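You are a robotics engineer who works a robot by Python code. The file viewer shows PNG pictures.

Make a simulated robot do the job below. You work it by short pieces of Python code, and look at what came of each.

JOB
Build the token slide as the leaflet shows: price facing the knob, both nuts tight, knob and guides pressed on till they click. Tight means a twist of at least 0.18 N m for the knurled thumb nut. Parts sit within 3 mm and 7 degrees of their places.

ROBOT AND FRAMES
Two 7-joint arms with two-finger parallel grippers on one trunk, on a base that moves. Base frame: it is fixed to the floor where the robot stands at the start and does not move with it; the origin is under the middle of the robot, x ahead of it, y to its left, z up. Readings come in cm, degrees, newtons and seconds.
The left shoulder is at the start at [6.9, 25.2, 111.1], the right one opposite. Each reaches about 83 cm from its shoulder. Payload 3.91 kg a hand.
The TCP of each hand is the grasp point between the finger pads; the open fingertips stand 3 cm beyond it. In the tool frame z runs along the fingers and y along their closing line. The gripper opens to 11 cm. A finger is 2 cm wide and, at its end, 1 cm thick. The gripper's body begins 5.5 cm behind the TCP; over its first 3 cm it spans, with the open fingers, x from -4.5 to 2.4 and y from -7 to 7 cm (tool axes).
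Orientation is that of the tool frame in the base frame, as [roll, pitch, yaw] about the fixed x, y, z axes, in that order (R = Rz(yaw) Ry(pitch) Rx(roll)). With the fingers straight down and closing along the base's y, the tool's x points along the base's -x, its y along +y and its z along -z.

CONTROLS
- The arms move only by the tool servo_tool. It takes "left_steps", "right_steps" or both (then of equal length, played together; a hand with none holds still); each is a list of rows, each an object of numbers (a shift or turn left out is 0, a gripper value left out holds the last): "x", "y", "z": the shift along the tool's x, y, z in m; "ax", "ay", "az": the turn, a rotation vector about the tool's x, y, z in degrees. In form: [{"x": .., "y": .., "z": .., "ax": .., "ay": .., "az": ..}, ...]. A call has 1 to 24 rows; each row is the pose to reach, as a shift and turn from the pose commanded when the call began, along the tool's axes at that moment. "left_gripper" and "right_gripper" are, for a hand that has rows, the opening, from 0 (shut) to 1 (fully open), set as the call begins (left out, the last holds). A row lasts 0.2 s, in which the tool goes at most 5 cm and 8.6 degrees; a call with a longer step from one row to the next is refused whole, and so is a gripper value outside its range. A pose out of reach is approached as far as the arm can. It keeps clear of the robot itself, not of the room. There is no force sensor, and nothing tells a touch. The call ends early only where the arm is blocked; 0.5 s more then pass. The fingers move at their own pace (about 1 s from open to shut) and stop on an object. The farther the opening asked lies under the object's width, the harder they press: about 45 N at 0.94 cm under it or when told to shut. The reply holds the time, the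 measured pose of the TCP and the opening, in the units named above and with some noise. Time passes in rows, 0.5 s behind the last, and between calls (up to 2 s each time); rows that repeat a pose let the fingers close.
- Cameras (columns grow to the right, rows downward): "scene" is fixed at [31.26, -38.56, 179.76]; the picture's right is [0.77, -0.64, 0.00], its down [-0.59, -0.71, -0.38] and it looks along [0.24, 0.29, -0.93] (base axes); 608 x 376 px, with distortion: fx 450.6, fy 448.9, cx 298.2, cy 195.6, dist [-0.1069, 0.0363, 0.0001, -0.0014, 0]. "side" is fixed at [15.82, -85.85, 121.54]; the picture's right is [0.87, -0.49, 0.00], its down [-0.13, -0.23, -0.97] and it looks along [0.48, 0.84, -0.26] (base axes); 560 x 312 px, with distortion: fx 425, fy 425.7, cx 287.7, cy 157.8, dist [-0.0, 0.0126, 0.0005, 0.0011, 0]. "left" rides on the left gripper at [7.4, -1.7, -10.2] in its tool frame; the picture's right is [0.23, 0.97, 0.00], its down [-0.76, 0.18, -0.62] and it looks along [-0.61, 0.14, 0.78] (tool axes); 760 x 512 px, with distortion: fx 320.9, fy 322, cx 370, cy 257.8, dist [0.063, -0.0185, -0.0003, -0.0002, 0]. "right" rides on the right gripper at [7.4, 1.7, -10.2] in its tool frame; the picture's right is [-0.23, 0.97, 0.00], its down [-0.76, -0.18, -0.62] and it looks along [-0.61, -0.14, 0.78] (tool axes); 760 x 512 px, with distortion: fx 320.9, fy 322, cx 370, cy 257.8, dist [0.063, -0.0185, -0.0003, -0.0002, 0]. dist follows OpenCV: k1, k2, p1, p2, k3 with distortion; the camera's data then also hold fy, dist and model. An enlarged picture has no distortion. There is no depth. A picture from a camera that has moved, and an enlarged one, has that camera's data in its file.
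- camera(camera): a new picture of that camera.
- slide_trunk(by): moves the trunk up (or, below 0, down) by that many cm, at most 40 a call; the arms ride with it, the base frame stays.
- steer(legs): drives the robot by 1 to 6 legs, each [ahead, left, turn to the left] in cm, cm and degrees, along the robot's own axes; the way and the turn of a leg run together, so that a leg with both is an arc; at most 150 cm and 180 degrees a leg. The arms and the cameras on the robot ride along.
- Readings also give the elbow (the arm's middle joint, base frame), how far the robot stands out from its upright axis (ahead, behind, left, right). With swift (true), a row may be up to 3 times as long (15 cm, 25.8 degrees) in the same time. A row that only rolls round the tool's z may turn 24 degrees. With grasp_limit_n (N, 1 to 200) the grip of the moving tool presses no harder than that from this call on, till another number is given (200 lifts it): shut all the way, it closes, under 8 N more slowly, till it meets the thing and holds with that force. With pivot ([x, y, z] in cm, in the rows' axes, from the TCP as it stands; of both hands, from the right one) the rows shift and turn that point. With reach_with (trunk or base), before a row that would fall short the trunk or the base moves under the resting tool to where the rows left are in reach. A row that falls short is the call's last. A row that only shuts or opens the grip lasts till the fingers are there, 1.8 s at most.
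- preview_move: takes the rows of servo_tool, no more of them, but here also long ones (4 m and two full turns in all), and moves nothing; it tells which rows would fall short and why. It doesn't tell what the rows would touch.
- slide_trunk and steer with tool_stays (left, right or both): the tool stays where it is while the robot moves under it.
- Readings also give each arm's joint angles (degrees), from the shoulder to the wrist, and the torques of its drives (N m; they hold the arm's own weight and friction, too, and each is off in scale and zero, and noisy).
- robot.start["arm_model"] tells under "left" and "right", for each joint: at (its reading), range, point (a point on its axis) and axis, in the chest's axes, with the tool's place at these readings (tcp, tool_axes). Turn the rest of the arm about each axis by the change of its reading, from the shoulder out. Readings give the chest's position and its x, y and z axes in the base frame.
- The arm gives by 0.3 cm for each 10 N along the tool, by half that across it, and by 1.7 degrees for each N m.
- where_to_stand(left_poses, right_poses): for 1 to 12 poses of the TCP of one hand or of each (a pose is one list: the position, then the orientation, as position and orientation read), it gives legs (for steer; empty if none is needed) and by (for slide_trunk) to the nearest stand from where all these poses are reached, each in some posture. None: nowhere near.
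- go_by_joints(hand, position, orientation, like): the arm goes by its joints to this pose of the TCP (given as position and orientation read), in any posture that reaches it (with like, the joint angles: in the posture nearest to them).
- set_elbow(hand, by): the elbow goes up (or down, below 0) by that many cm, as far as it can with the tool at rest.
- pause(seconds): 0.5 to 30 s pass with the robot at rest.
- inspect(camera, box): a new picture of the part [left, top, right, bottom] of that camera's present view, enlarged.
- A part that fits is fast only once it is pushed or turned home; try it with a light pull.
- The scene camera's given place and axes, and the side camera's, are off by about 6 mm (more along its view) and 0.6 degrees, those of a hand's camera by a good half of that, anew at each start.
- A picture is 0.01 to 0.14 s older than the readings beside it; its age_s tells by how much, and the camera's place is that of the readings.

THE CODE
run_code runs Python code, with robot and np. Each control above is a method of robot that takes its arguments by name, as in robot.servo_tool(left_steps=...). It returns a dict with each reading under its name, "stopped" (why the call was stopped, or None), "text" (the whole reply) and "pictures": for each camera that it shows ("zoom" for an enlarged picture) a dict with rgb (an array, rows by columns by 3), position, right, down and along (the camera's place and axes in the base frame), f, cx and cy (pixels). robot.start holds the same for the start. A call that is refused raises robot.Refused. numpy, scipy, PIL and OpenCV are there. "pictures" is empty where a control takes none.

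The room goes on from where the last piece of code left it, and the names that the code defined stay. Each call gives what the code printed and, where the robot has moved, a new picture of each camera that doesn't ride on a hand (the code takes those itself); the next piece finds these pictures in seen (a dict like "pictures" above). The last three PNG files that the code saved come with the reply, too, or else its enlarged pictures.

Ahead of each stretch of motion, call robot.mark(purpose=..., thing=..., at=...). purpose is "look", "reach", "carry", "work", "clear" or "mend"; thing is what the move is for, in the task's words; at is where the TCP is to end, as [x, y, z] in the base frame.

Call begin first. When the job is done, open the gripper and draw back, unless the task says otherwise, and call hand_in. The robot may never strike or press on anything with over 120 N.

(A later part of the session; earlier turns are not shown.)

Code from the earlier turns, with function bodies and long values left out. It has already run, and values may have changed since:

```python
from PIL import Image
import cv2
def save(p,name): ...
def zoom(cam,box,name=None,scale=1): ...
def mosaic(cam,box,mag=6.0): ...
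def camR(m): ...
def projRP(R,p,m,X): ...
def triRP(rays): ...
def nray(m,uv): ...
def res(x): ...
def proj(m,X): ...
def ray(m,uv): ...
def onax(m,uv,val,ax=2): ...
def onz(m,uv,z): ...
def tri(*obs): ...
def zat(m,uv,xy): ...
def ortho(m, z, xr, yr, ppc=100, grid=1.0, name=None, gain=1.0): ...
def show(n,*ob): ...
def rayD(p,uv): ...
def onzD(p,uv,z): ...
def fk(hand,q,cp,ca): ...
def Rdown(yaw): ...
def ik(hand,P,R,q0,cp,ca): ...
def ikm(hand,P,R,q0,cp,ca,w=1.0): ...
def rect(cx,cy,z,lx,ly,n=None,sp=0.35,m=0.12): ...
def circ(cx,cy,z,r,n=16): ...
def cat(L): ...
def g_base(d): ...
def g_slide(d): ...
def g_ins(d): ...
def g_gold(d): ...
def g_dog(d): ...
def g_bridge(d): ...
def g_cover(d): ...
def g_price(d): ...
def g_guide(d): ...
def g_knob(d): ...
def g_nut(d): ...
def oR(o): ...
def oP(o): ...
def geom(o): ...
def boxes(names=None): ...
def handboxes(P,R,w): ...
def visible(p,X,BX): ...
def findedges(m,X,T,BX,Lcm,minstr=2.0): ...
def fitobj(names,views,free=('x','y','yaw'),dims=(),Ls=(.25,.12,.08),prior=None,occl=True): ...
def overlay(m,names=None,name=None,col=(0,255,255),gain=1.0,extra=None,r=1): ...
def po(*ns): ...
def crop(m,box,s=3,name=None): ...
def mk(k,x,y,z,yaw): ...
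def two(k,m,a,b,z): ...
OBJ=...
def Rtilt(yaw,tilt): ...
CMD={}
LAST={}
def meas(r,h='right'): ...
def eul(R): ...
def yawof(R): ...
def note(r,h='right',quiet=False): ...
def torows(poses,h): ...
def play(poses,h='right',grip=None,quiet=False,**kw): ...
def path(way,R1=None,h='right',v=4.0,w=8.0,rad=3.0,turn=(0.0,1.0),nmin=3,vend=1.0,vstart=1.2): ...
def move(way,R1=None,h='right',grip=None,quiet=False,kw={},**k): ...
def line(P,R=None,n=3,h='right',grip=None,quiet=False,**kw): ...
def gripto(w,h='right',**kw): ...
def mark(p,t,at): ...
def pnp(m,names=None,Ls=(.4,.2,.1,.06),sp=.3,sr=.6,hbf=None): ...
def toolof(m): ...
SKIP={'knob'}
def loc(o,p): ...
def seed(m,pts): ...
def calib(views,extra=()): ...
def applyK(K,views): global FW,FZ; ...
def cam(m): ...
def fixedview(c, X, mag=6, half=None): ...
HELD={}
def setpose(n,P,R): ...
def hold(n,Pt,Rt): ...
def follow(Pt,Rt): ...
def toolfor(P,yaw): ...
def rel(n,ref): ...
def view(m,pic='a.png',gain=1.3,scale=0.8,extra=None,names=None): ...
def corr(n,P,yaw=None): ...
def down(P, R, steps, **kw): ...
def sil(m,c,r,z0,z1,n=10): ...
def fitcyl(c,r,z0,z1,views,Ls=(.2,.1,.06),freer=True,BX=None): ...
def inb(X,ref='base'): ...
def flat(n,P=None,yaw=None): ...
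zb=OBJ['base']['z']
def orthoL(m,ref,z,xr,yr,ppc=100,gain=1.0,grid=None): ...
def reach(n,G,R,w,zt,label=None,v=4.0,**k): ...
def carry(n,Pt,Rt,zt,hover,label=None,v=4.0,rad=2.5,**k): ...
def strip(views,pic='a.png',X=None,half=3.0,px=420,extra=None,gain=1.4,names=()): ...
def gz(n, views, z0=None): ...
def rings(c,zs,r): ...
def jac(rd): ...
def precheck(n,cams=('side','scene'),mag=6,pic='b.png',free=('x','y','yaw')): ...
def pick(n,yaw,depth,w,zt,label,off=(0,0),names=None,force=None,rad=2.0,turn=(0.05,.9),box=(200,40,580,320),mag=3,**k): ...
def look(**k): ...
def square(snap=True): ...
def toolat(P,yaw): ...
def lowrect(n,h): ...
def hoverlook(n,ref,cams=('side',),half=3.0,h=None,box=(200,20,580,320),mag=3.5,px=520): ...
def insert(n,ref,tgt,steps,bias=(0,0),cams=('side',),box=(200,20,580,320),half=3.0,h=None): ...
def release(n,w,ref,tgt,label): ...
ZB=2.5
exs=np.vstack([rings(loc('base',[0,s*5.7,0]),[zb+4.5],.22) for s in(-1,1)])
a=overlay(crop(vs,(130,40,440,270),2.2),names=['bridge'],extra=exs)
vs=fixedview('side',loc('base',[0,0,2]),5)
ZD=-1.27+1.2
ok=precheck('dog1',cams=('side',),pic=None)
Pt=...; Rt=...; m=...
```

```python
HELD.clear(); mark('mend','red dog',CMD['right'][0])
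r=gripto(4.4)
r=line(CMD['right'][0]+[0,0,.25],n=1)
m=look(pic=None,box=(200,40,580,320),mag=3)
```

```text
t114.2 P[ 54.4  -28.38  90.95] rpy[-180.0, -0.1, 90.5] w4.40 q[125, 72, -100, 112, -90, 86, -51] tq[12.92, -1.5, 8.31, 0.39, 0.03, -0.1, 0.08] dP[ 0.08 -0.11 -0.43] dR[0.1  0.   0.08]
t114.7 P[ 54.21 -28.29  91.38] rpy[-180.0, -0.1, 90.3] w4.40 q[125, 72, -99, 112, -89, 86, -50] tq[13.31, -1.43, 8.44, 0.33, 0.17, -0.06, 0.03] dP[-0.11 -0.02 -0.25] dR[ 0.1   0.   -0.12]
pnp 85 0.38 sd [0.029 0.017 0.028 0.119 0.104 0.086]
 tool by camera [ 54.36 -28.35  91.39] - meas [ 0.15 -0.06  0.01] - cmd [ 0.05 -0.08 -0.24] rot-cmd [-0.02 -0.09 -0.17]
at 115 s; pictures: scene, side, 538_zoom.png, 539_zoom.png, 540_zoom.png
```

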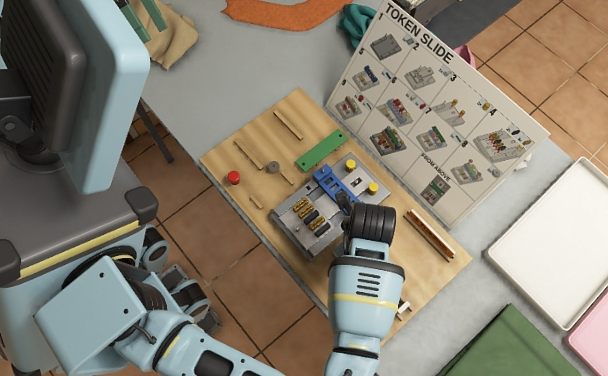

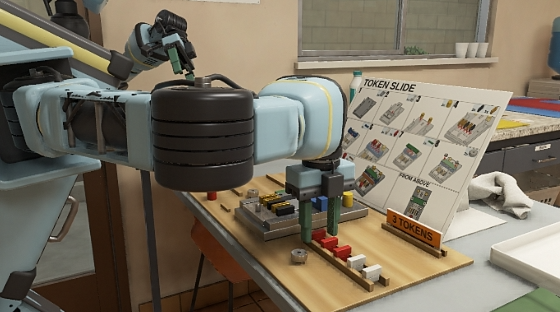

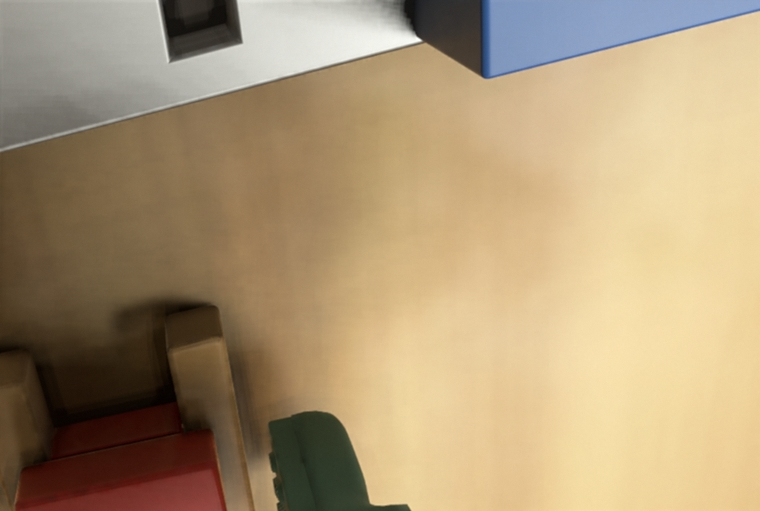

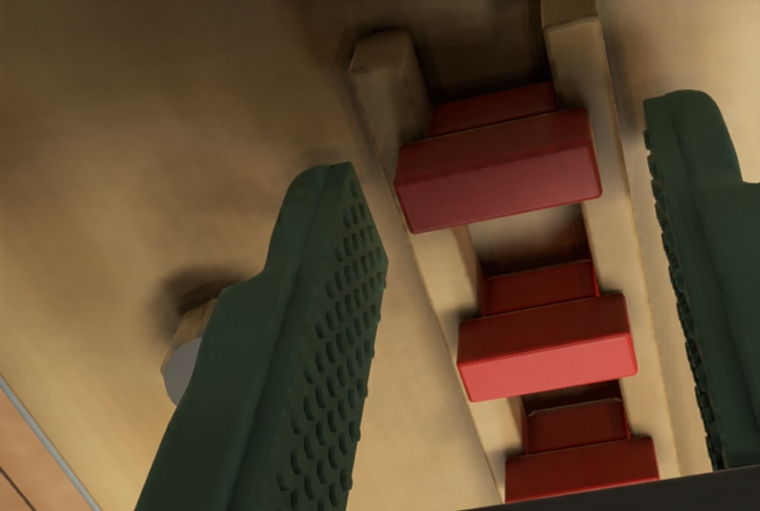

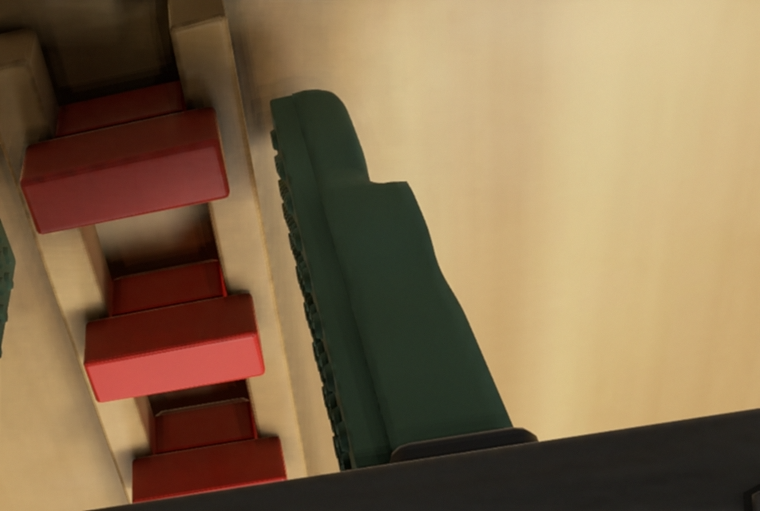

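```python
def reach(n,G,R,w,zt,label=None,v=4.0,**k):
    P0=CMD['right'][0]; mark('reach',label or n,G); k.setdefault('vend',.35)
    return move([[P0[0],P0[1],zt],[G[0],G[1],zt],G],R,grip=w,v=v,**k)
def grab(n,names=None,force=None,box=(200,40,580,320),mag=3):
    r=gripto(0,**({'grasp_limit_n':force} if force else {}))
    HELD.clear(); m=look(pic=None,box=box,mag=mag,names=names or [a for a in OBJ if a not in SKIP and a!=n])
    Pc,Rc=toolof(m)
    d=(Pc-oP(OBJ[n]))@Rc[:,1]; OBJ[n]['x']+=float(d*Rc[0,1]); OBJ[n]['y']+=float(d*Rc[1,1])
    print(fitobj([n],[m],('x','y','yaw'),Ls=(.2,.1,.06))); po(n); hold(n,Pc,Rc)
    return m
def pick(n,yaw,depth,w,zt,label,off=(0,0),names=None,force=None,rad=2.0,turn=(0.05,.9),box=(200,40,580,320),mag=3,ztol=.2,**k):
    G=oP(OBJ[n])+[off[0],off[1],3-depth]
    r=reach(n,G,Rdown(yaw),w,zt,label,rad=rad,turn=turn,**k)
    if r['stopped']: return None
    dz=r['right_position'][2]+.06-G[2]
    if abs(dz)>ztol: r=line(G-[0,0,dz*.7],n=1)
    return grab(n,names,force,box,mag)
mark('reach','red dog',CMD['right'][0])
m=grab('dog1'); square()
if 2.8<LAST['right_gripper_width']<3.1:
    Pt,Rt=toolat(loc('bridge',[0,3.6,ZD]),90+OBJ['bridge']['yaw'])
    r=carry('dog1',Pt,Rt,100.3,1.95,'red dog',vend=.5)
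    m=hoverlook('dog1','bridge',h=1.2,px=450,cams=('side','left'))
else: view(m,scale=.5)
```

```text
t115.3 P[ 54.21 -28.29  91.38] rpy[-180.0, 0.0, 90.3] w2.85 q[125, 72, -99, 112, -89, 86, -50] tq[13.1, -1.79, 8.24, -0.02, 0.11, -0.06, 0.05] dP[-0.11 -0.02 -0.25] dR[-0.    0.   -0.12]
pnp 60 0.62 sd [0.022 0.022 0.042 0.151 0.079 0.08 ]
 tool by camera [ 54.38 -28.33  91.46] - meas [ 0.17 -0.04  0.08] - cmd [ 0.06 -0.06 -0.16] rot-cmd [ 0.12  0.04 -0.09]
(19, 0.12)
dog1 {'x': 54.374, 'y': -27.914, 'z': 89.227, 'yaw': 0.473}
held dog1 [ 0.41 -0.    2.24] [-0.12 -0.03 90.14]
t117.5 P[ 60.57 -12.75  96.62] rpy[-180.0, 0.0, 90.3] w2.85 q[131, 45, -98, 102, -82, 89, -35] tq[17.81, -1.0, 8.33, -0.45, -0.01, -0.16, 0.08] dP[ 0.12  0.09 -0.08] dR[-0.    0.   -0.09]
pnp 431 0.66 sd [0.009 0.01  0.009 0.036 0.028 0.014]
 tool by camera [ 60.71 -12.67  96.77] - meas [0.14 0.08 0.15] - cmd [0.27 0.17 0.07] rot-cmd [ 0.02  0.02 -0.02]
by hand (array([0.266, 3.769, 1.945]), array([ 0.02,  0.02, -0.02]))
(28, 0.69) (array([0.266, 3.741, 1.923]), array([ 0.02,  0.02, -0.07]))
at 117 s; pictures: scene, side, a.png
```

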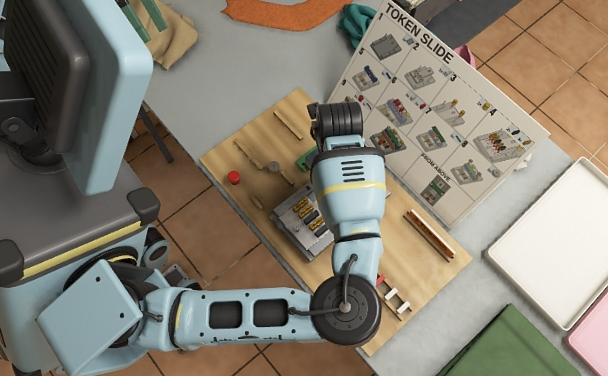

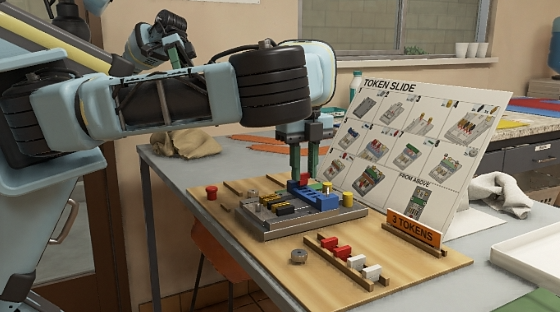

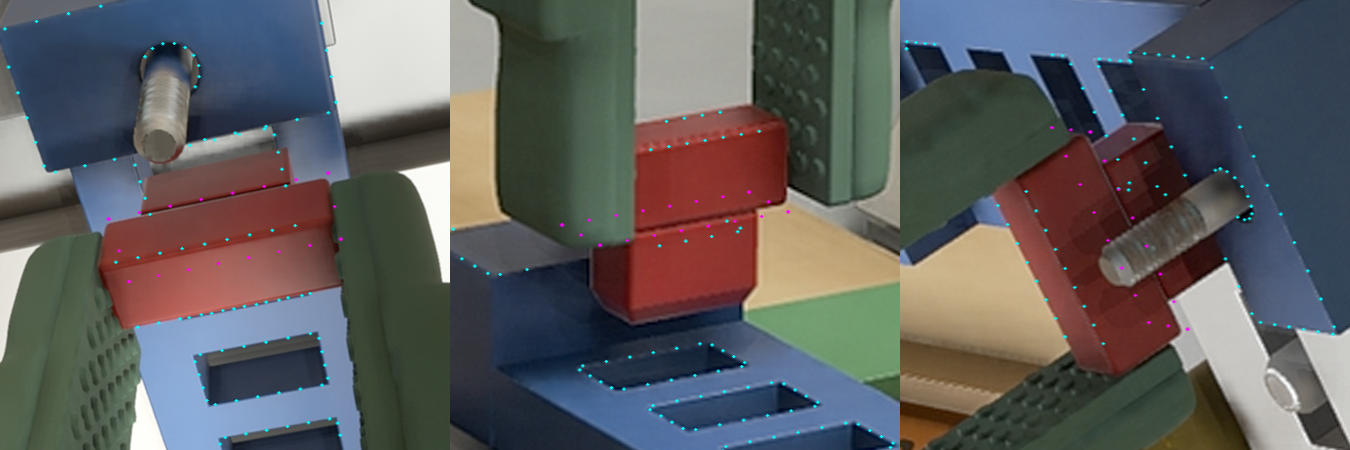

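```python
ZD=-0.15
Pt,Rt,m=insert('dog1','bridge',[0,3.6,ZD],[1.95,1.7,1.35,.95,.55,.2,-.05],bias=(.02,0))
```

```text
t119.1 P[ 60.17 -13.09  94.71] rpy[179.7, 0.0, 90.4] w2.85 q[130, 46, -100, 103, -83, 86, -34] tq[16.84, -0.5, 7.83, -0.23, 0.24, 0.29, 0.05] dP[-0.04 -0.11  0.13] dR[ 0.   -0.3  -0.06]
pnp 292 0.82 sd [0.015 0.013 0.01  0.051 0.049 0.019]
 tool by camera [ 60.3  -12.98  94.81] - meas [0.13 0.11 0.1 ] - cmd [0.1  0.   0.23] rot-cmd [-0.04 -0.31  0.04]
by hand (array([-0.134,  3.434, -0.04 ]), array([-0.04, -0.31,  0.11]))
at 119 s; pictures: scene, side, a.png
```

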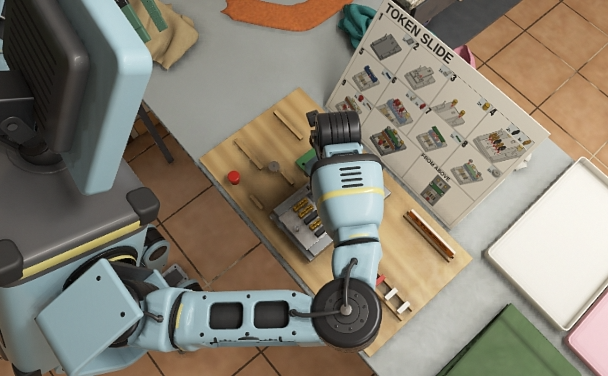

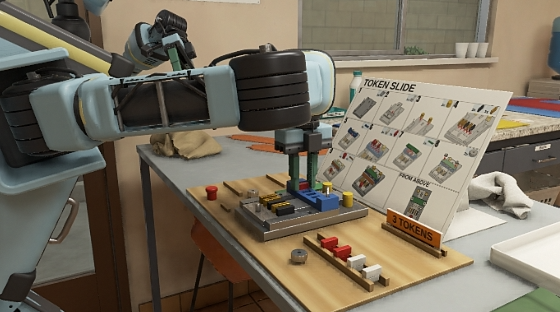

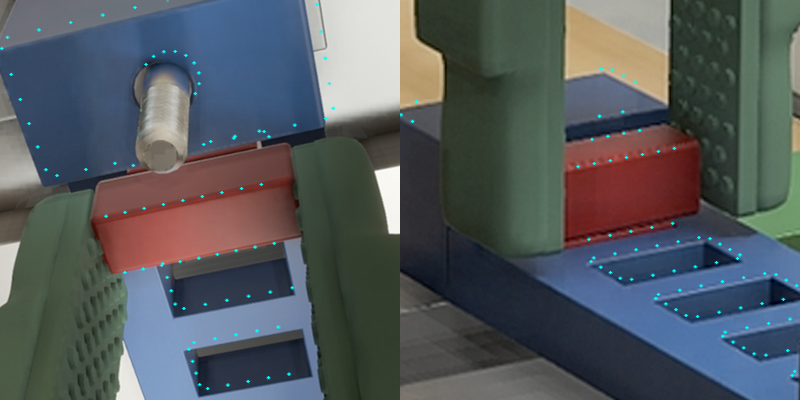

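```python
MEAN=np.array([.13,.03,0])
def refit_bridge(views):
    q=fitobj(['bridge'],views,('x','y','yaw'),Ls=(.22,.1,.06)); print('bridge',q,rel('bridge','base'))
    for n,k in DOGS.items(): flat(n,loc('bridge',[0,k*1.8,ZD]),OBJ['bridge']['yaw'])
def dogcycle(n,k,off,label,hover):
    ok=precheck(n,cams=('side',),pic=None,free=('x','y'))
    if not ok: return None
    m=pick(n,90.42,.85,4.0,99.0,label,off=(-.08,off),rad=2.5); square()
    if not 2.75<LAST['right_gripper_width']<3.1: view(m,scale=.5); return None
    refit_bridge([fixedview('left',oP(OBJ['bridge']),6),fixedview('scene',oP(OBJ['bridge']),6)])
    Pt,Rt=toolat(loc('bridge',[0,k*1.8,ZD]),90+OBJ['bridge']['yaw'])
    r=carry(n,Pt-MEAN,Rt,100.2,hover,label,vend=.5)
    return hoverlook(n,'bridge',h=1.1,px=400)
def shrink(m):
    e=toolof(m)[0]-m['cmd'][0]; return tuple(0.45*(e-MEAN)[:2])
DOGS={}
release('dog1',3.7,'bridge',[0,3.6,ZD],'red dog'); DOGS['dog1']=2
m=dogcycle('dog5',-2,+.35,'white dog',1.6)
```

```text
precheck dog5 (32, 0.74) moved [ 0.04 -0.04  0.  ] 0.0
t122.8 P[ 54.08 -41.85  91.43] rpy[179.8, 0.0, 90.4] w3.97 q[127, 81, -101, 97, -89, 87, -74] tq[11.4, -1.97, 8.58, 0.12, 0.06, -0.17, 0.04] dP[-0.26  0.09  0.06] dR[ 0.   -0.2  -0.02]
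t123.3 P[ 54.16 -41.76  91.41] rpy[179.6, 0.0, 90.4] w2.86 q[127, 81, -101, 97, -89, 87, -74] tq[10.85, -1.5, 7.55, 0.77, 0.32, 0.3, 0.08] dP[-0.18  0.18  0.04] dR[ 0.   -0.4  -0.02]
pnp 45 0.63 sd [0.021 0.018 0.025 0.08  0.085 0.078]
 tool by camera [ 54.34 -41.81  91.45] - meas [ 0.18 -0.05  0.04] - cmd [-0.    0.14  0.07] rot-cmd [-0.01 -0.42 -0.02]
(14, 0.15)
dog5 {'x': 54.356, 'y': -42.283, 'z': 89.224, 'yaw': -0.595}
held dog5 [-0.48  0.    2.22] [ 0.    0.42 89.  ]
bridge (315, 0.53) (array([-0.037, -0.059,  2.487]), array([0.  , 0.  , 0.15]))
t125.9 P[ 60.36 -19.13  96.29] rpy[179.7, 0.0, 90.4] w2.86 q[132, 54, -99, 102, -83, 89, -42] tq[17.05, -1.53, 8.65, -0.68, 0.13, -0.08, 0.03] dP[0.09 0.19 0.03] dR[ 0.   -0.3  -0.17]
pnp 383 0.82 sd [0.013 0.016 0.01  0.057 0.044 0.023]
 tool by camera [ 60.38 -19.11  96.33] - meas [0.02 0.02 0.04] - cmd [0.1  0.21 0.07] rot-cmd [-0.13 -0.29 -0.12]
by hand (array([-0.015, -3.428,  1.52 ]), array([-0.13, -0.29, -0.12]))
(37, 1.25) (array([-0.015, -3.458,  1.496]), array([-0.13, -0.29, -0.12]))
at 126 s; pictures: scene, side, a.png
```

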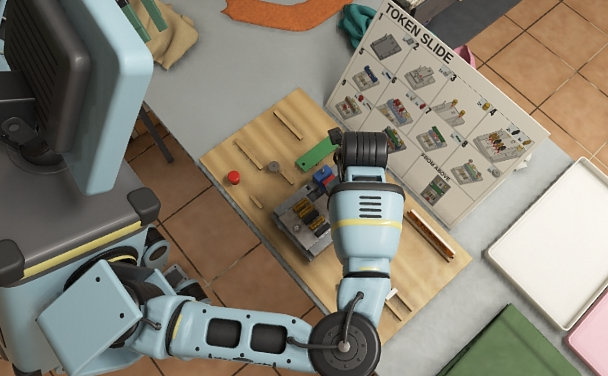

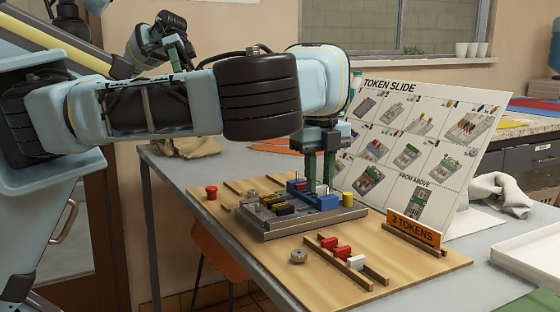

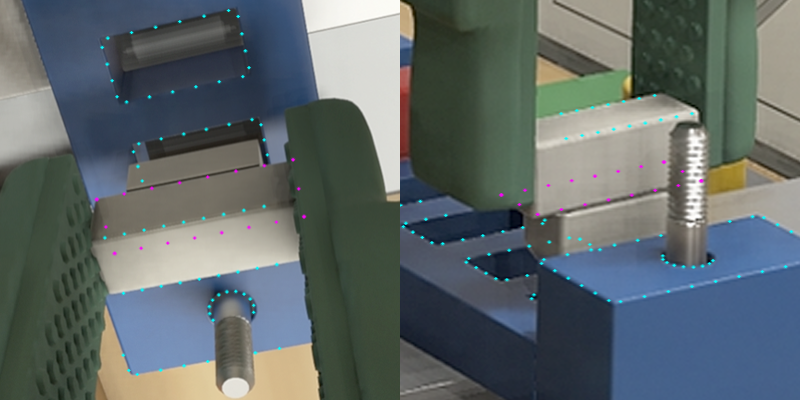

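```python
b=shrink(m); print(b)
Pt,Rt,m=insert('dog5','bridge',[0,-3.6,ZD],[1.5,1.2,.85,.5,.2,-.08],bias=(b[0],b[1]*.6))
```

```text
(np.float64(-0.012350273531281448), np.float64(0.07962133238141254))
t127.4 P[ 60.29 -19.38  94.62] rpy[179.9, -0.4, 90.4] w2.86 q[130, 54, -100, 103, -84, 88, -43] tq[16.13, -1.05, 7.68, -0.93, -0.31, 0.27, 0.03] dP[0.01 0.03 0.08] dR[ 0.4 -0.1 -0.3]
pnp 326 0.98 sd [0.015 0.016 0.01  0.062 0.052 0.02 ]
 tool by camera [ 60.37 -19.31  94.76] - meas [0.08 0.07 0.14] - cmd [0.09 0.11 0.23] rot-cmd [ 0.17 -0.04 -0.36]
by hand (array([-0.038, -3.642, -0.077]), array([ 0.17, -0.04, -0.24]))
at 127 s; pictures: scene, side, a.png
```

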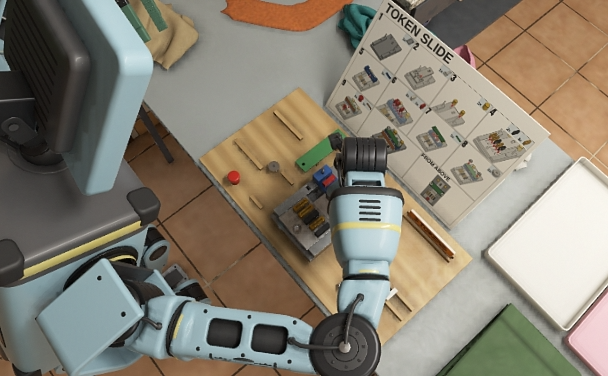

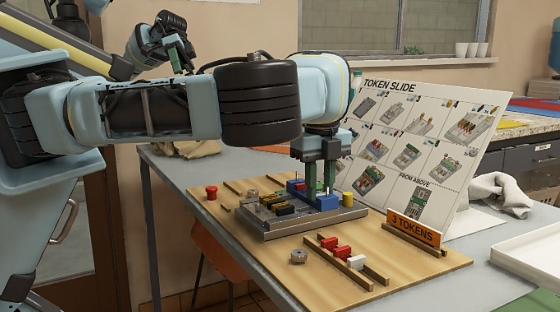

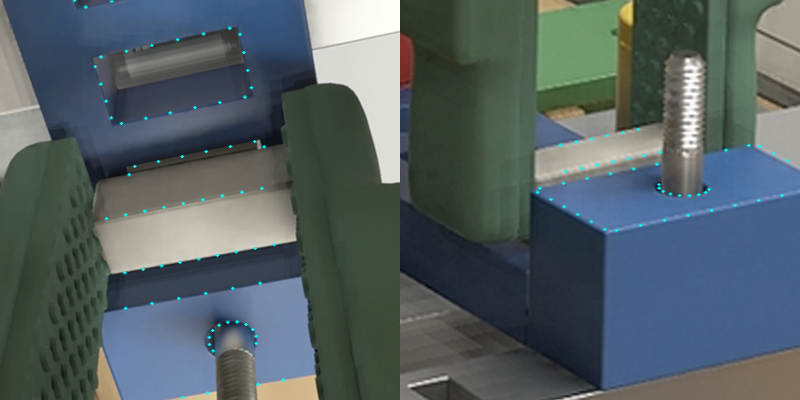

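```python
MEAN=np.array([.12,.08,0])
release('dog5',3.7,'bridge',[0,-3.6,ZD],'white dog'); DOGS['dog5']=-2
m=dogcycle('dog2',1,0,'red dog',1.9)
```

```text
precheck dog2 (32, 0.4) moved [-0.01 -0.01  0.  ] 0.0
t130.3 P[ 54.34 -31.44  91.49] rpy[-179.8, 0.0, 90.5] w3.97 q[129, 75, -102, 109, -88, 87, -56] tq[12.34, -1.82, 8.31, 0.22, -0.01, -0.14, 0.03] dP[0.08 0.07 0.11] dR[-0.    0.2   0.08]
t131.3 P[ 54.32 -31.45  91.49] rpy[-179.8, 0.0, 90.4] w2.86 q[129, 75, -102, 109, -88, 87, -56] tq[12.93, -2.91, 8.32, 0.08, 0.11, -0.11, 0.05] dP[0.06 0.06 0.11] dR[-0.    0.2  -0.02]
pnp 63 0.34 sd [0.024 0.029 0.027 0.115 0.081 0.054]
 tool by camera [ 54.43 -31.52  91.53] - meas [ 0.11 -0.07  0.04] - cmd [ 0.17 -0.01  0.15] rot-cmd [-0.02  0.33  0.16]
(12, 0.06)
dog2 {'x': 54.412, 'y': -31.492, 'z': 89.233, 'yaw': 0.505}
held dog2 [0.03 0.   2.3 ] [ 0.01 -0.33 89.92]
bridge (259, 0.52) (array([-0.061, -0.06 ,  2.487]), array([ 0.  ,  0.  , -0.07]))
t133.8 P[ 60.17 -14.44  96.68] rpy[-179.9, 0.0, 90.4] w2.86 q[132, 48, -98, 103, -82, 89, -36] tq[17.36, -2.2, 8.45, -0.99, 0.01, -0.15, 0.02] dP[-0.05  0.03  0.04] dR[-0.    0.1   0.05]
pnp 526 0.96 sd [0.008 0.01  0.009 0.036 0.025 0.014]
 tool by camera [ 60.21 -14.37  96.86] - meas [0.04 0.07 0.18] - cmd [-0.01  0.1   0.23] rot-cmd [-0.13  0.14  0.11]
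by hand (array([-0.137,  1.819,  1.975]), array([-0.13,  0.14,  0.11]))
(31, 0.44) (array([-0.137,  1.823,  1.978]), array([-0.13,  0.14,  0.12]))
at 134 s; pictures: scene, side, a.png
```

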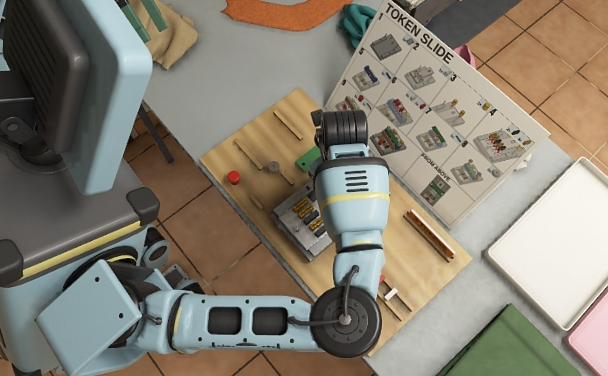

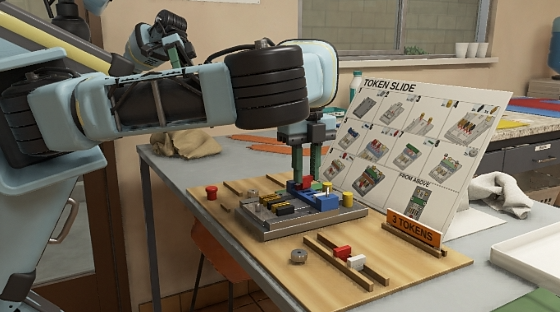

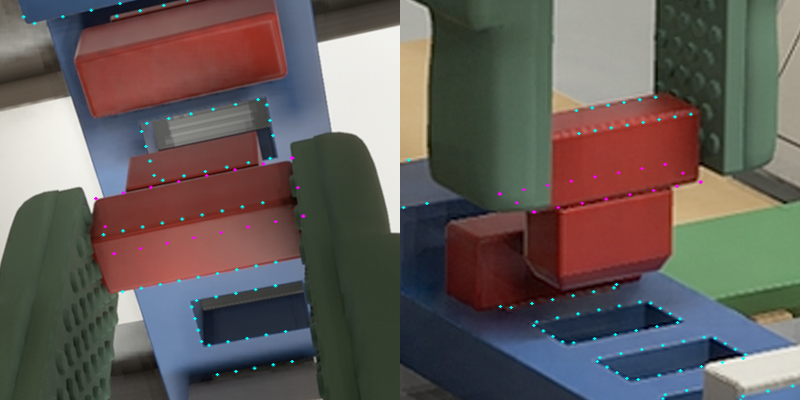

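```python
b=shrink(m); print(np.round(b,2))
Pt,Rt,m=insert('dog2','bridge',[0,1.8,ZD],[1.9,1.6,1.25,.85,.5,.2,-.05],bias=(b[0]*.6,b[1]*.6))
```

```text
[-0.06  0.01]
t135.3 P[ 60.31 -14.37  94.65] rpy[-179.8, 0.0, 90.4] w2.86 q[129, 48, -99, 103, -83, 87, -36] tq[16.13, -1.83, 7.58, -0.85, -0.05, -0.18, 0.02] dP[-0.01  0.12  0.19] dR[-0.    0.2   0.16]
pnp 437 1.09 sd [0.011 0.011 0.009 0.045 0.038 0.019]
 tool by camera [ 60.34 -14.35  94.76] - meas [0.03 0.02 0.11] - cmd [0.02 0.14 0.3 ] rot-cmd [-0.19  0.08  0.28]
by hand (array([ 0.003,  1.84 , -0.125]), array([-0.19,  0.08,  0.16]))
at 135 s; pictures: scene, side, a.png
```

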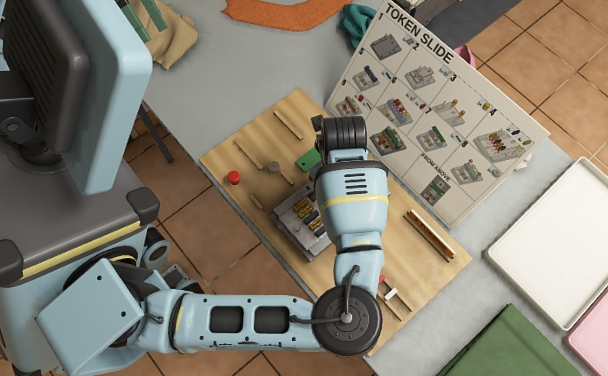

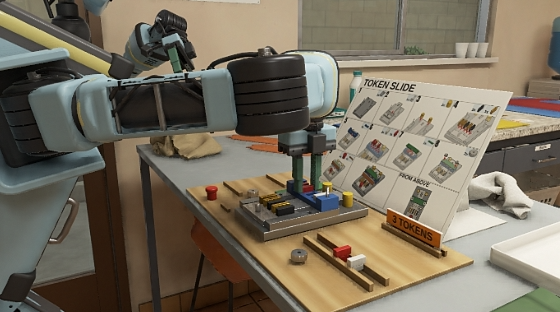

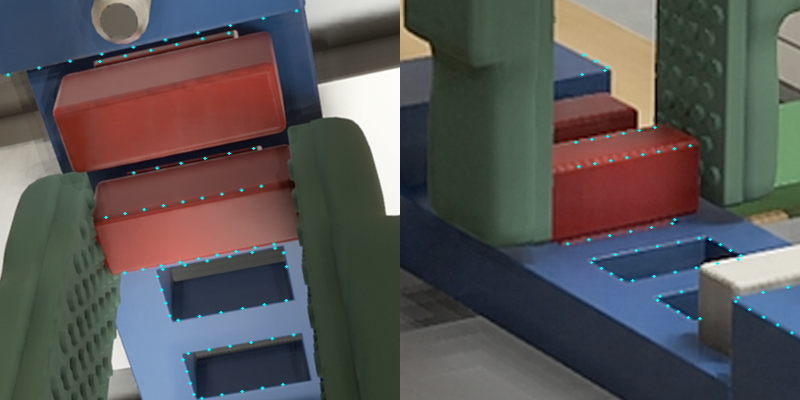

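```python
MEAN=np.array([.07,.1,0])
release('dog2',3.7,'bridge',[0,1.8,ZD],'red dog'); DOGS['dog2']=1
m=dogcycle('dog3',-1,0,'red dog',1.85)
```

```text
precheck dog3 (32, 0.32) moved [0. 0. 0.] 0.0
t138.7 P[ 54.3  -35.13  91.36] rpy[-179.8, 0.0, 90.4] w3.96 q[123, 77, -97, 105, -90, 88, -62] tq[12.12, -1.49, 8.46, 0.46, 0.03, -0.13, 0.1] dP[ 0.01 -0.03 -0.03] dR[-0.    0.2  -0.02]
t139.2 P[ 54.28 -35.12  91.35] rpy[-179.8, 0.0, 90.5] w2.82 q[123, 77, -97, 105, -90, 88, -62] tq[12.35, -1.42, 8.76, 0.11, 0.1, -0.12, 0.06] dP[-0.01 -0.02 -0.04] dR[-0.    0.2   0.08]
pnp 57 0.4 sd [0.025 0.024 0.02  0.09  0.083 0.058]
 tool by camera [ 54.47 -35.05  91.48] - meas [0.19 0.07 0.13] - cmd [0.18 0.06 0.1 ] rot-cmd [0.03 0.24 0.16]
(11, 0.07)
dog3 {'x': 54.458, 'y': -35.082, 'z': 89.237, 'yaw': 0.6}
held dog3 [-0.04  0.    2.25] [-0.04 -0.24 90.02]
bridge (246, 0.43) (array([-0.047, -0.054,  2.487]), array([ 0.  ,  0.  , -0.14]))
t141.7 P[ 60.27 -17.98  96.33] rpy[179.9, 0.1, 90.4] w2.82 q[125, 52, -92, 102, -85, 92, -41] tq[17.3, -0.96, 8.48, 0.11, 0.03, -0.1, 0.1] dP[-0.03  0.04 -0.2 ] dR[-0.1  -0.1   0.12]
pnp 486 1.13 sd [0.011 0.011 0.008 0.039 0.035 0.02 ]
 tool by camera [ 60.38 -17.96  96.51] - meas [0.11 0.02 0.18] - cmd [ 0.08  0.06 -0.02] rot-cmd [-0.09 -0.02  0.18]
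by hand (array([ 0.012, -1.839,  1.675]), array([-0.09, -0.02,  0.18]))
(26, 0.34) (array([ 0.012, -1.872,  1.62 ]), array([-0.09, -0.02,  0.2 ]))
at 142 s; pictures: scene, side, a.png
```

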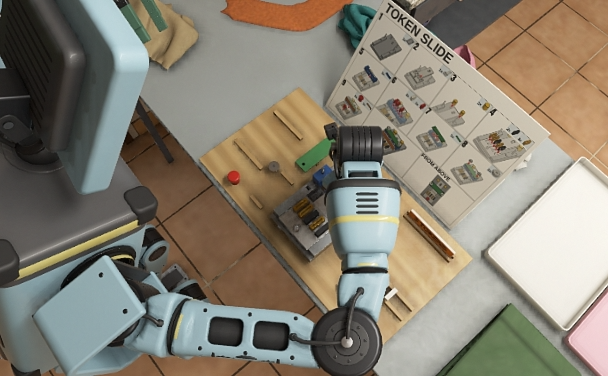

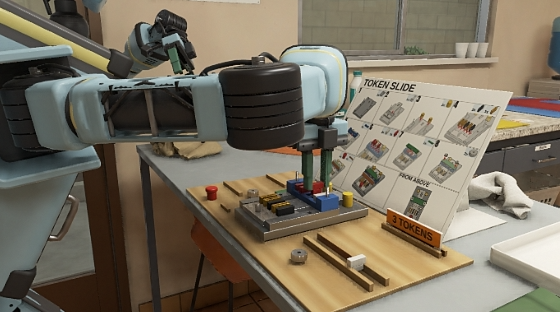

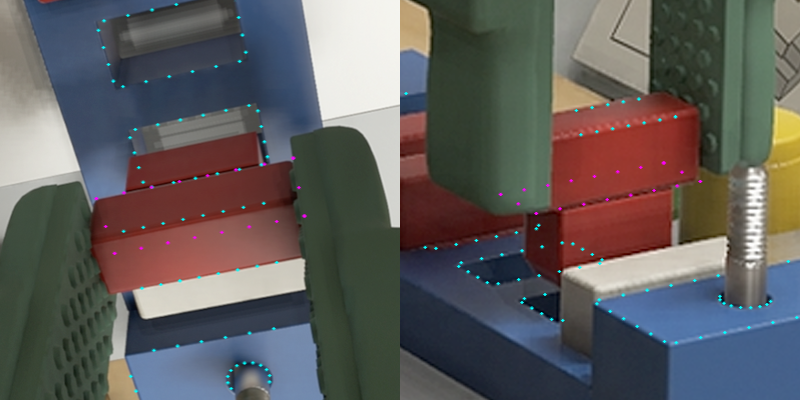

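```python
b=shrink(m)
Pt,Rt,m=insert('dog3','bridge',[0,-1.8,ZD],[1.45,1.1,.75,.4,.1,-.12],bias=(b[0]*.6,b[1]*.6-.02))
```

```text
t143.1 P[ 60.46 -17.9   94.72] rpy[-179.9, 0.0, 89.9] w2.82 q[123, 52, -93, 102, -87, 90, -40] tq[16.84, -0.79, 8.52, 0.28, -0.02, -0.17, 0.09] dP[0.17 0.08 0.07] dR[ 0.    0.1  -0.18]
pnp 444 1.29 sd [0.015 0.01  0.007 0.04  0.049 0.02 ]
 tool by camera [ 60.47 -17.87  94.79] - meas [0.01 0.03 0.07] - cmd [0.18 0.11 0.14] rot-cmd [-0.01  0.05 -0.13]
by hand (array([ 0.096, -1.78 , -0.1  ]), array([-0.01,  0.05, -0.32]))
at 143 s; pictures: scene, side, a.png
```

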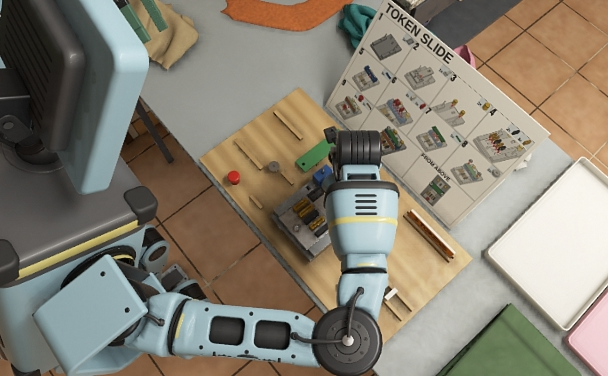

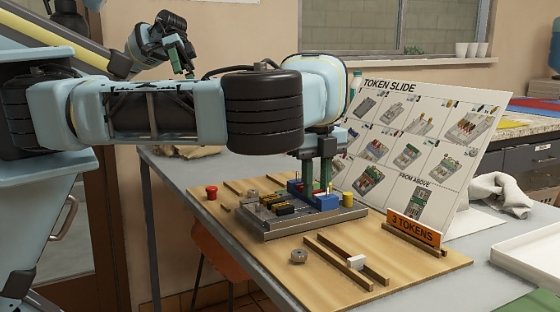

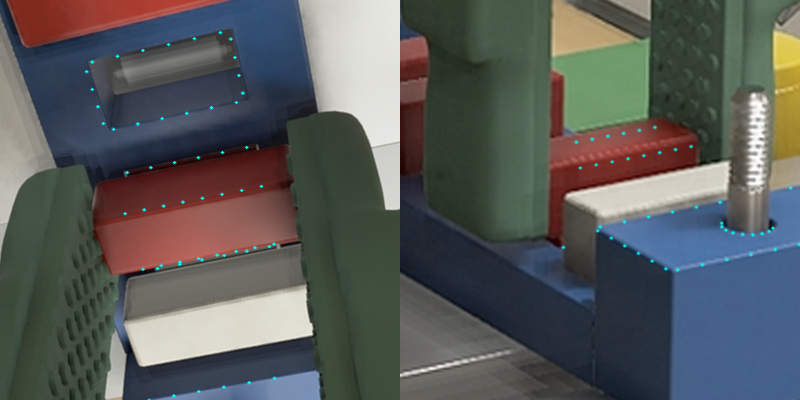

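```python
MEAN=np.array([.1,.1,0])
release('dog3',3.7,'bridge',[0,-1.8,ZD],'red dog'); DOGS['dog3']=-1
m=dogcycle('dog4',0,0,'white dog',1.6)
```

```text
precheck dog4 (32, 0.72) moved [ 0.03 -0.02  0.  ] 0.0
t146.4 P[ 54.13 -38.61  91.31] rpy[-180.0, 0.0, 90.5] w3.98 q[117, 80, -91, 102, -91, 88, -69] tq[11.98, 0.07, 8.77, 0.66, 0.03, -0.12, 0.09] dP[-0.18  0.09 -0.06] dR[-0.    0.    0.08]
t147.0 P[ 54.24 -38.56  91.44] rpy[179.8, -0.1, 90.5] w2.87 q[117, 80, -91, 101, -91, 88, -69] tq[11.01, 0.81, 7.55, 0.94, 0.29, 0.27, 0.07] dP[-0.07  0.14  0.07] dR[ 0.1  -0.2   0.08]
pnp 1 0.04 sd [0.048 0.074 0.075 0.08  0.078 0.08 ]
 tool by camera [ 54.26 -38.62  91.41] - meas [ 0.02 -0.06 -0.03] - cmd [-0.05  0.07  0.04] rot-cmd [ 0.1  -0.2   0.08]
(21, 0.35)
dog4 {'x': 54.273, 'y': -38.673, 'z': 89.221, 'yaw': -0.378}
held dog4 [-0.05  0.    2.19] [-0.1   0.2  89.12]
bridge (218, 0.43) (array([-0.025, -0.037,  2.487]), array([ 0.  ,  0.  , -0.05]))
t149.6 P[ 60.21 -16.14  96.24] rpy[-180.0, -0.2, 90.4] w2.87 q[122, 50, -88, 103, -87, 94, -38] tq[17.22, -0.37, 8.63, 0.23, 0.06, -0.14, 0.05] dP[-0.07  0.05  0.01] dR[0.2  0.   0.03]
pnp 561 1.11 sd [0.008 0.01  0.008 0.038 0.026 0.016]
 tool by camera [ 60.29 -16.14  96.35] - meas [0.08 0.   0.11] - cmd [0.01 0.05 0.12] rot-cmd [ 0.03 -0.08  0.15]
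by hand (array([-0.092, -0.045,  1.575]), array([ 0.03, -0.08,  0.15]))
(33, 1.0) (array([-0.092, -0.071,  1.565]), array([ 0.03, -0.08,  0.13]))
at 150 s; pictures: scene, side, a.png
```

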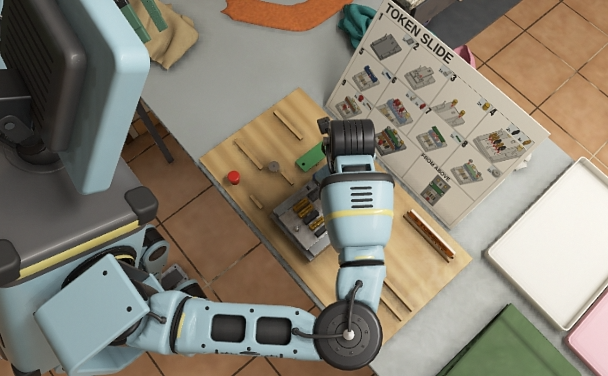

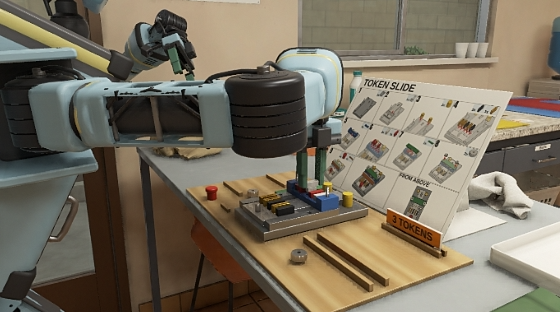

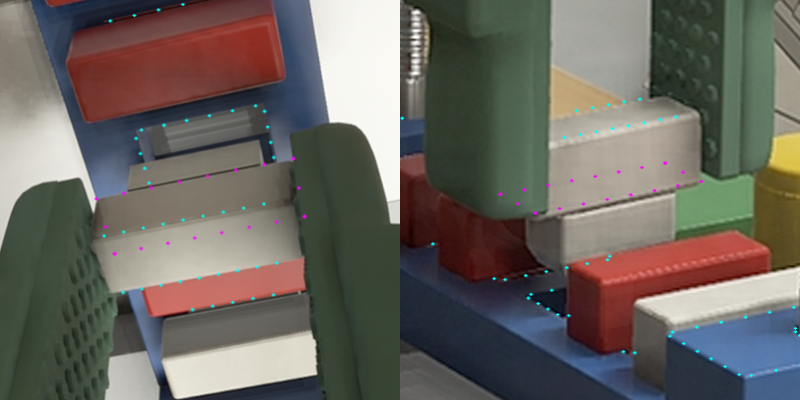

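```python
b=shrink(m); print(LAST['right_elbow'])
Pt,Rt,m=insert('dog4','bridge',[0,0,ZD],[1.5,1.2,.85,.5,.15,-.1],bias=(b[0]*.6,b[1]*.6))
```

```text
[39.2, -38.69, 112.93]
t150.9 P[ 60.4  -16.25  94.67] rpy[-180.0, -0.2, 90.4] w2.87 q[120, 50, -88, 103, -88, 92, -38] tq[15.01, -0.81, 7.14, -0.21, -0.24, -0.2, 0.04] dP[ 0.05 -0.12  0.26] dR[0.2  0.   0.16]
pnp 463 1.14 sd [0.012 0.012 0.01  0.049 0.042 0.018]
 tool by camera [ 60.48 -16.07  94.75] - meas [0.08 0.18 0.08] - cmd [0.13 0.07 0.34] rot-cmd [-0.08 -0.07  0.29]
by hand (array([ 0.102, -0.005, -0.035]), array([-0.09, -0.07,  0.16]))
at 151 s; pictures: scene, side, a.png
```

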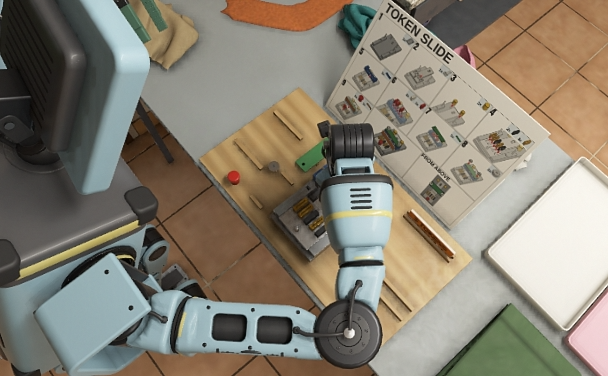

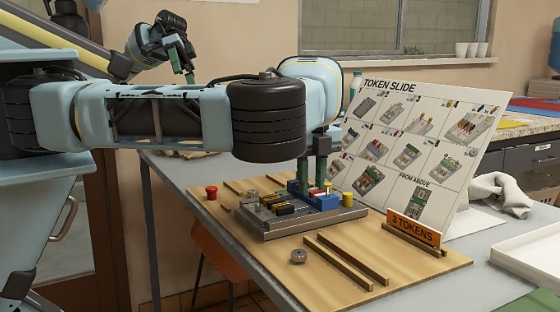

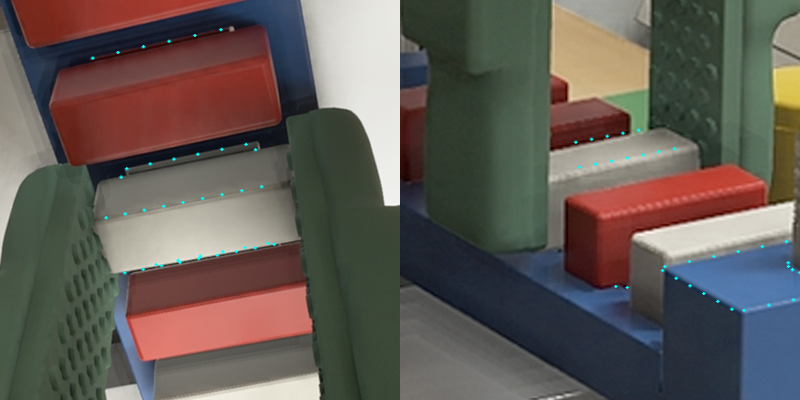

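```python
release('dog4',4.6,'bridge',[0,0,ZD],'white dog'); DOGS['dog4']=0
ok=precheck('cover',cams=('left',),mag=4,pic=None)
if ok:
    m=pick('cover',180.54,.8,None,99.0,'cover',box=(100,0,680,330),mag=2.5,rad=2.5,turn=(.15,.8)); square()
    view(m,scale=.55)
    vs=fixedview('side',oP(OBJ['bridge']),6); vc=fixedview('scene',oP(OBJ['bridge']),6)
    refit_bridge([vs,m]); 
    for n in DOGS: print(n,fitobj([n],[vs],('z',),Ls=(.12,.06)),rel(n,'bridge')[0])
    Image.fromarray(cv2.resize(vs['rgb'],None,fx=1.5,fy=1.5,interpolation=cv2.INTER_CUBIC)).save('b.png')
```

```text
precheck cover (92, 0.22) moved [ 0.01 -0.13  0.  ] -0.1
at 152 s; pictures: scene, side, 679_zoom.png
```

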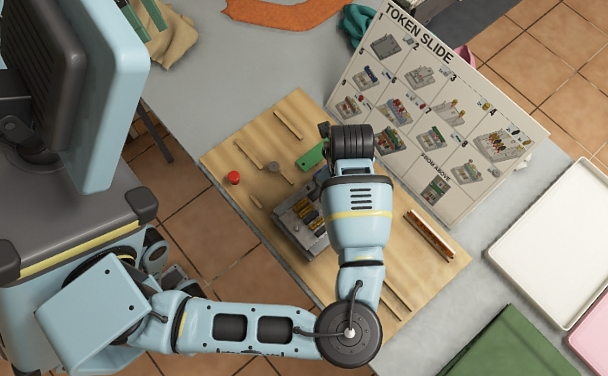

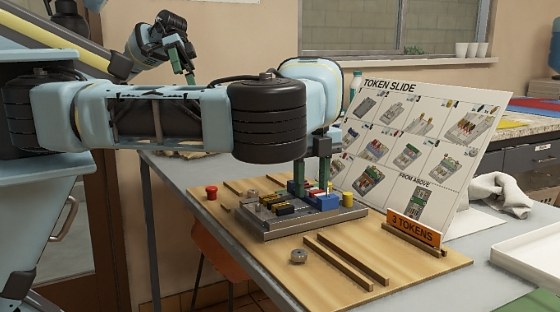

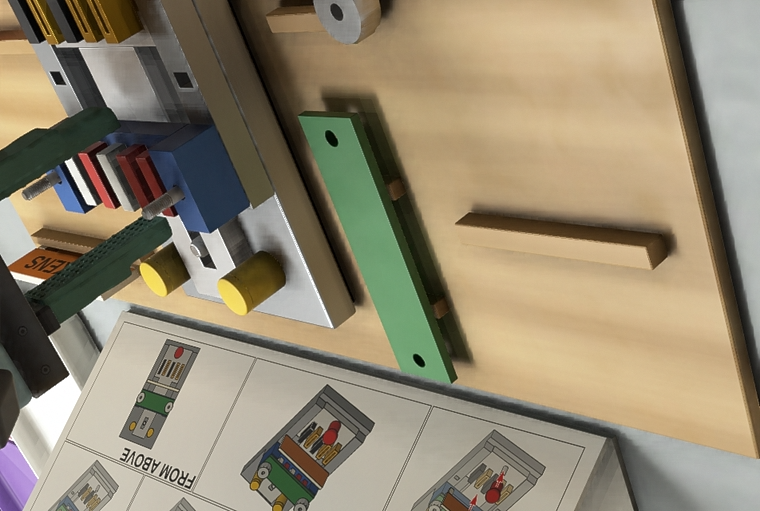

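```python
m=pick('cover',180.54,.8,None,99.0,'cover',box=(100,0,680,330),mag=2.5,rad=2.5,turn=(.15,.8)); square()
view(m,scale=.55)
vs=fixedview('side',oP(OBJ['bridge']),6)
refit_bridge([vs,m]); 
for n in DOGS: print(n,fitobj([n],[vs],('z',),Ls=(.12,.06)),rel(n,'bridge')[0])
Image.fromarray(cv2.resize(vs['rgb'],None,fx=1.5,fy=1.5,interpolation=cv2.INTER_CUBIC)).save('b.png')
```

```text
t155.1 P[65.5  -4.52 90.23] rpy[-179.8, 0.1, -179.3] w4.56 q[116, 29, -89, 86, -93, 89, -124] tq[20.31, 0.16, 8.35, 1.03, 0.01, -0.13, 0.1] dP[-0.16 -0.02  0.06] dR[-0.2  -0.1   0.16]
t155.6 P[65.5  -4.51 90.24] rpy[-179.8, 0.1, -179.3] w3.49 q[116, 29, -89, 86, -93, 89, -124] tq[20.77, -0.33, 8.3, 0.61, 0.13, -0.02, 0.07] dP[-0.16 -0.01  0.07] dR[-0.2  -0.1   0.16]
pnp 66 0.54 sd [0.019 0.023 0.036 0.104 0.063 0.075]
 tool by camera [65.54 -4.55 90.27] - meas [ 0.04 -0.04  0.03] - cmd [-0.11 -0.05  0.1 ] rot-cmd [-0.48 -0.4   0.38]
(45, 0.19)
cover {'x': 65.567, 'y': -4.589, 'z': 87.967, 'yaw': -89.314}
held cover [-0.01 -0.02  2.3 ] [ -0.39   0.48 -90.23]
bridge (107, 0.37) (array([ 0.015, -0.053,  2.487]), array([0.  , 0.  , 0.27]))
dog1 (31, 1.02) [ 0.     3.6   -0.111]
dog5 (23, 0.89) [-0.    -3.6   -0.116]
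dog2 (31, 0.66) [ 0.     1.8   -0.103]
dog3 (31, 0.95) [-0.    -1.8   -0.101]
dog4 (31, 0.85) [ 0.     0.    -0.114]
at 156 s; pictures: scene, side, a.png, b.png
```

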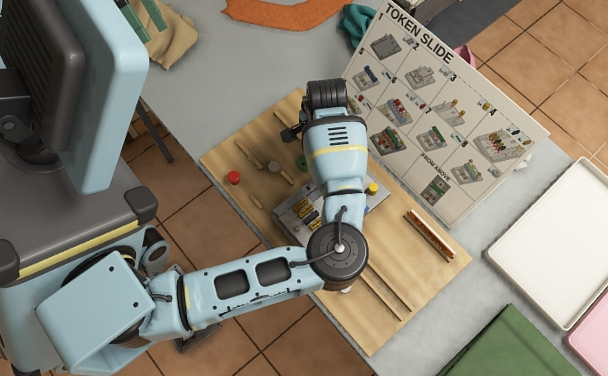

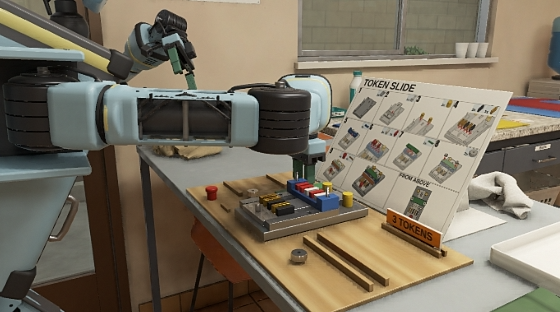

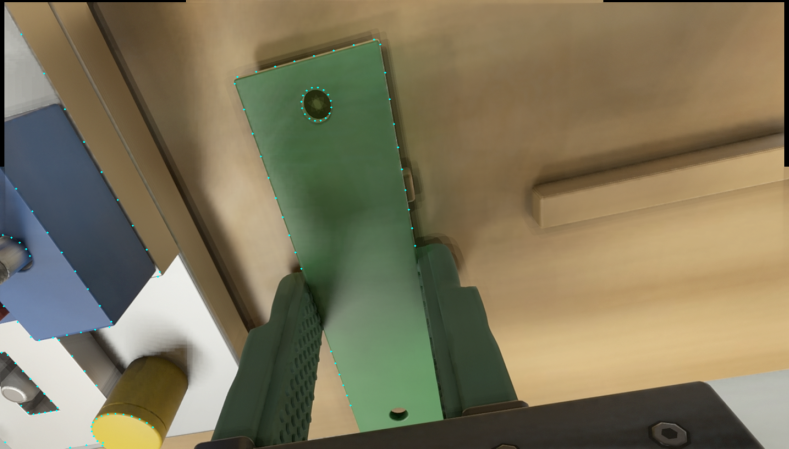

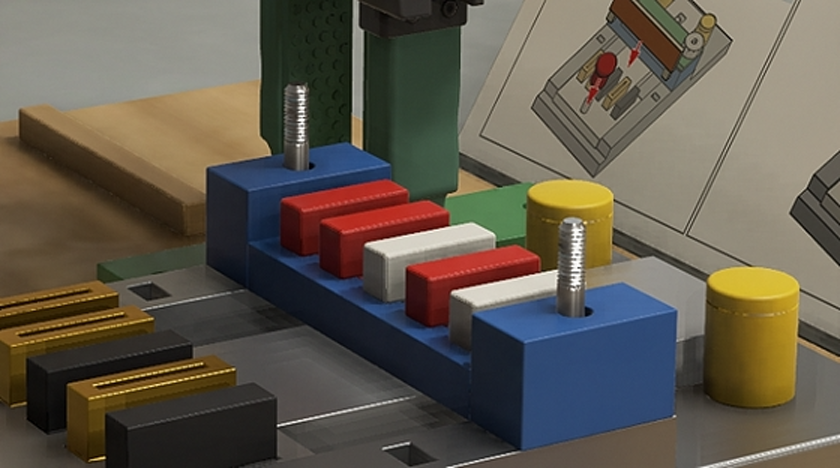

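```python
ZC=2.99
Pt,Rt=toolat(loc('base',[0,0,ZC]),90+OBJ['base']['yaw'])
r=carry('cover',Pt-MEAN*[1,.5,0],Rt,99.6,2.5,'cover',rad=1.5,turn=(.3,.92),vend=.5)
m=look(pic=None)
vs=fixedview('side',loc('base',[0,0,4.5]),5)
print('by hand',rel('cover','base'))
print(fitobj(['cover'],[m,vs],('x','y','z','roll','pitch','yaw'),Ls=(.2,.1,.06)),rel('cover','base'))
view(m,extra=exs,scale=.6)
a=overlay(crop(vs,(130,60,440,250),2.2),names=['cover'],extra=exs); Image.fromarray(a).save('b.png')
```

```text
t159.3 P[ 60.44 -16.08  98.16] rpy[-179.8, 0.2, 90.4] w3.49 q[123, 50, -86, 102, -86, 96, -38] tq[17.48, -0.79, 8.5, -0.44, 0.02, -0.14, 0.02] dP[0.11 0.07 0.27] dR[-0.2   0.2  -0.02]
pnp 526 0.96 sd [0.013 0.011 0.008 0.037 0.034 0.02 ]
 tool by camera [ 60.54 -16.08  98.16] - meas [ 0.1  0.  -0. ] - cmd [0.21 0.07 0.26] rot-cmd [-0.2   0.13  0.12]
by hand (array([0.106, 0.016, 5.753]), array([   0.2 ,   -0.13, -179.88]))
(104, 0.38) (array([0.109, 0.012, 5.72 ]), array([   0.01,   -0.03, -179.93]))
at 159 s; pictures: scene, side, a.png, b.png
```

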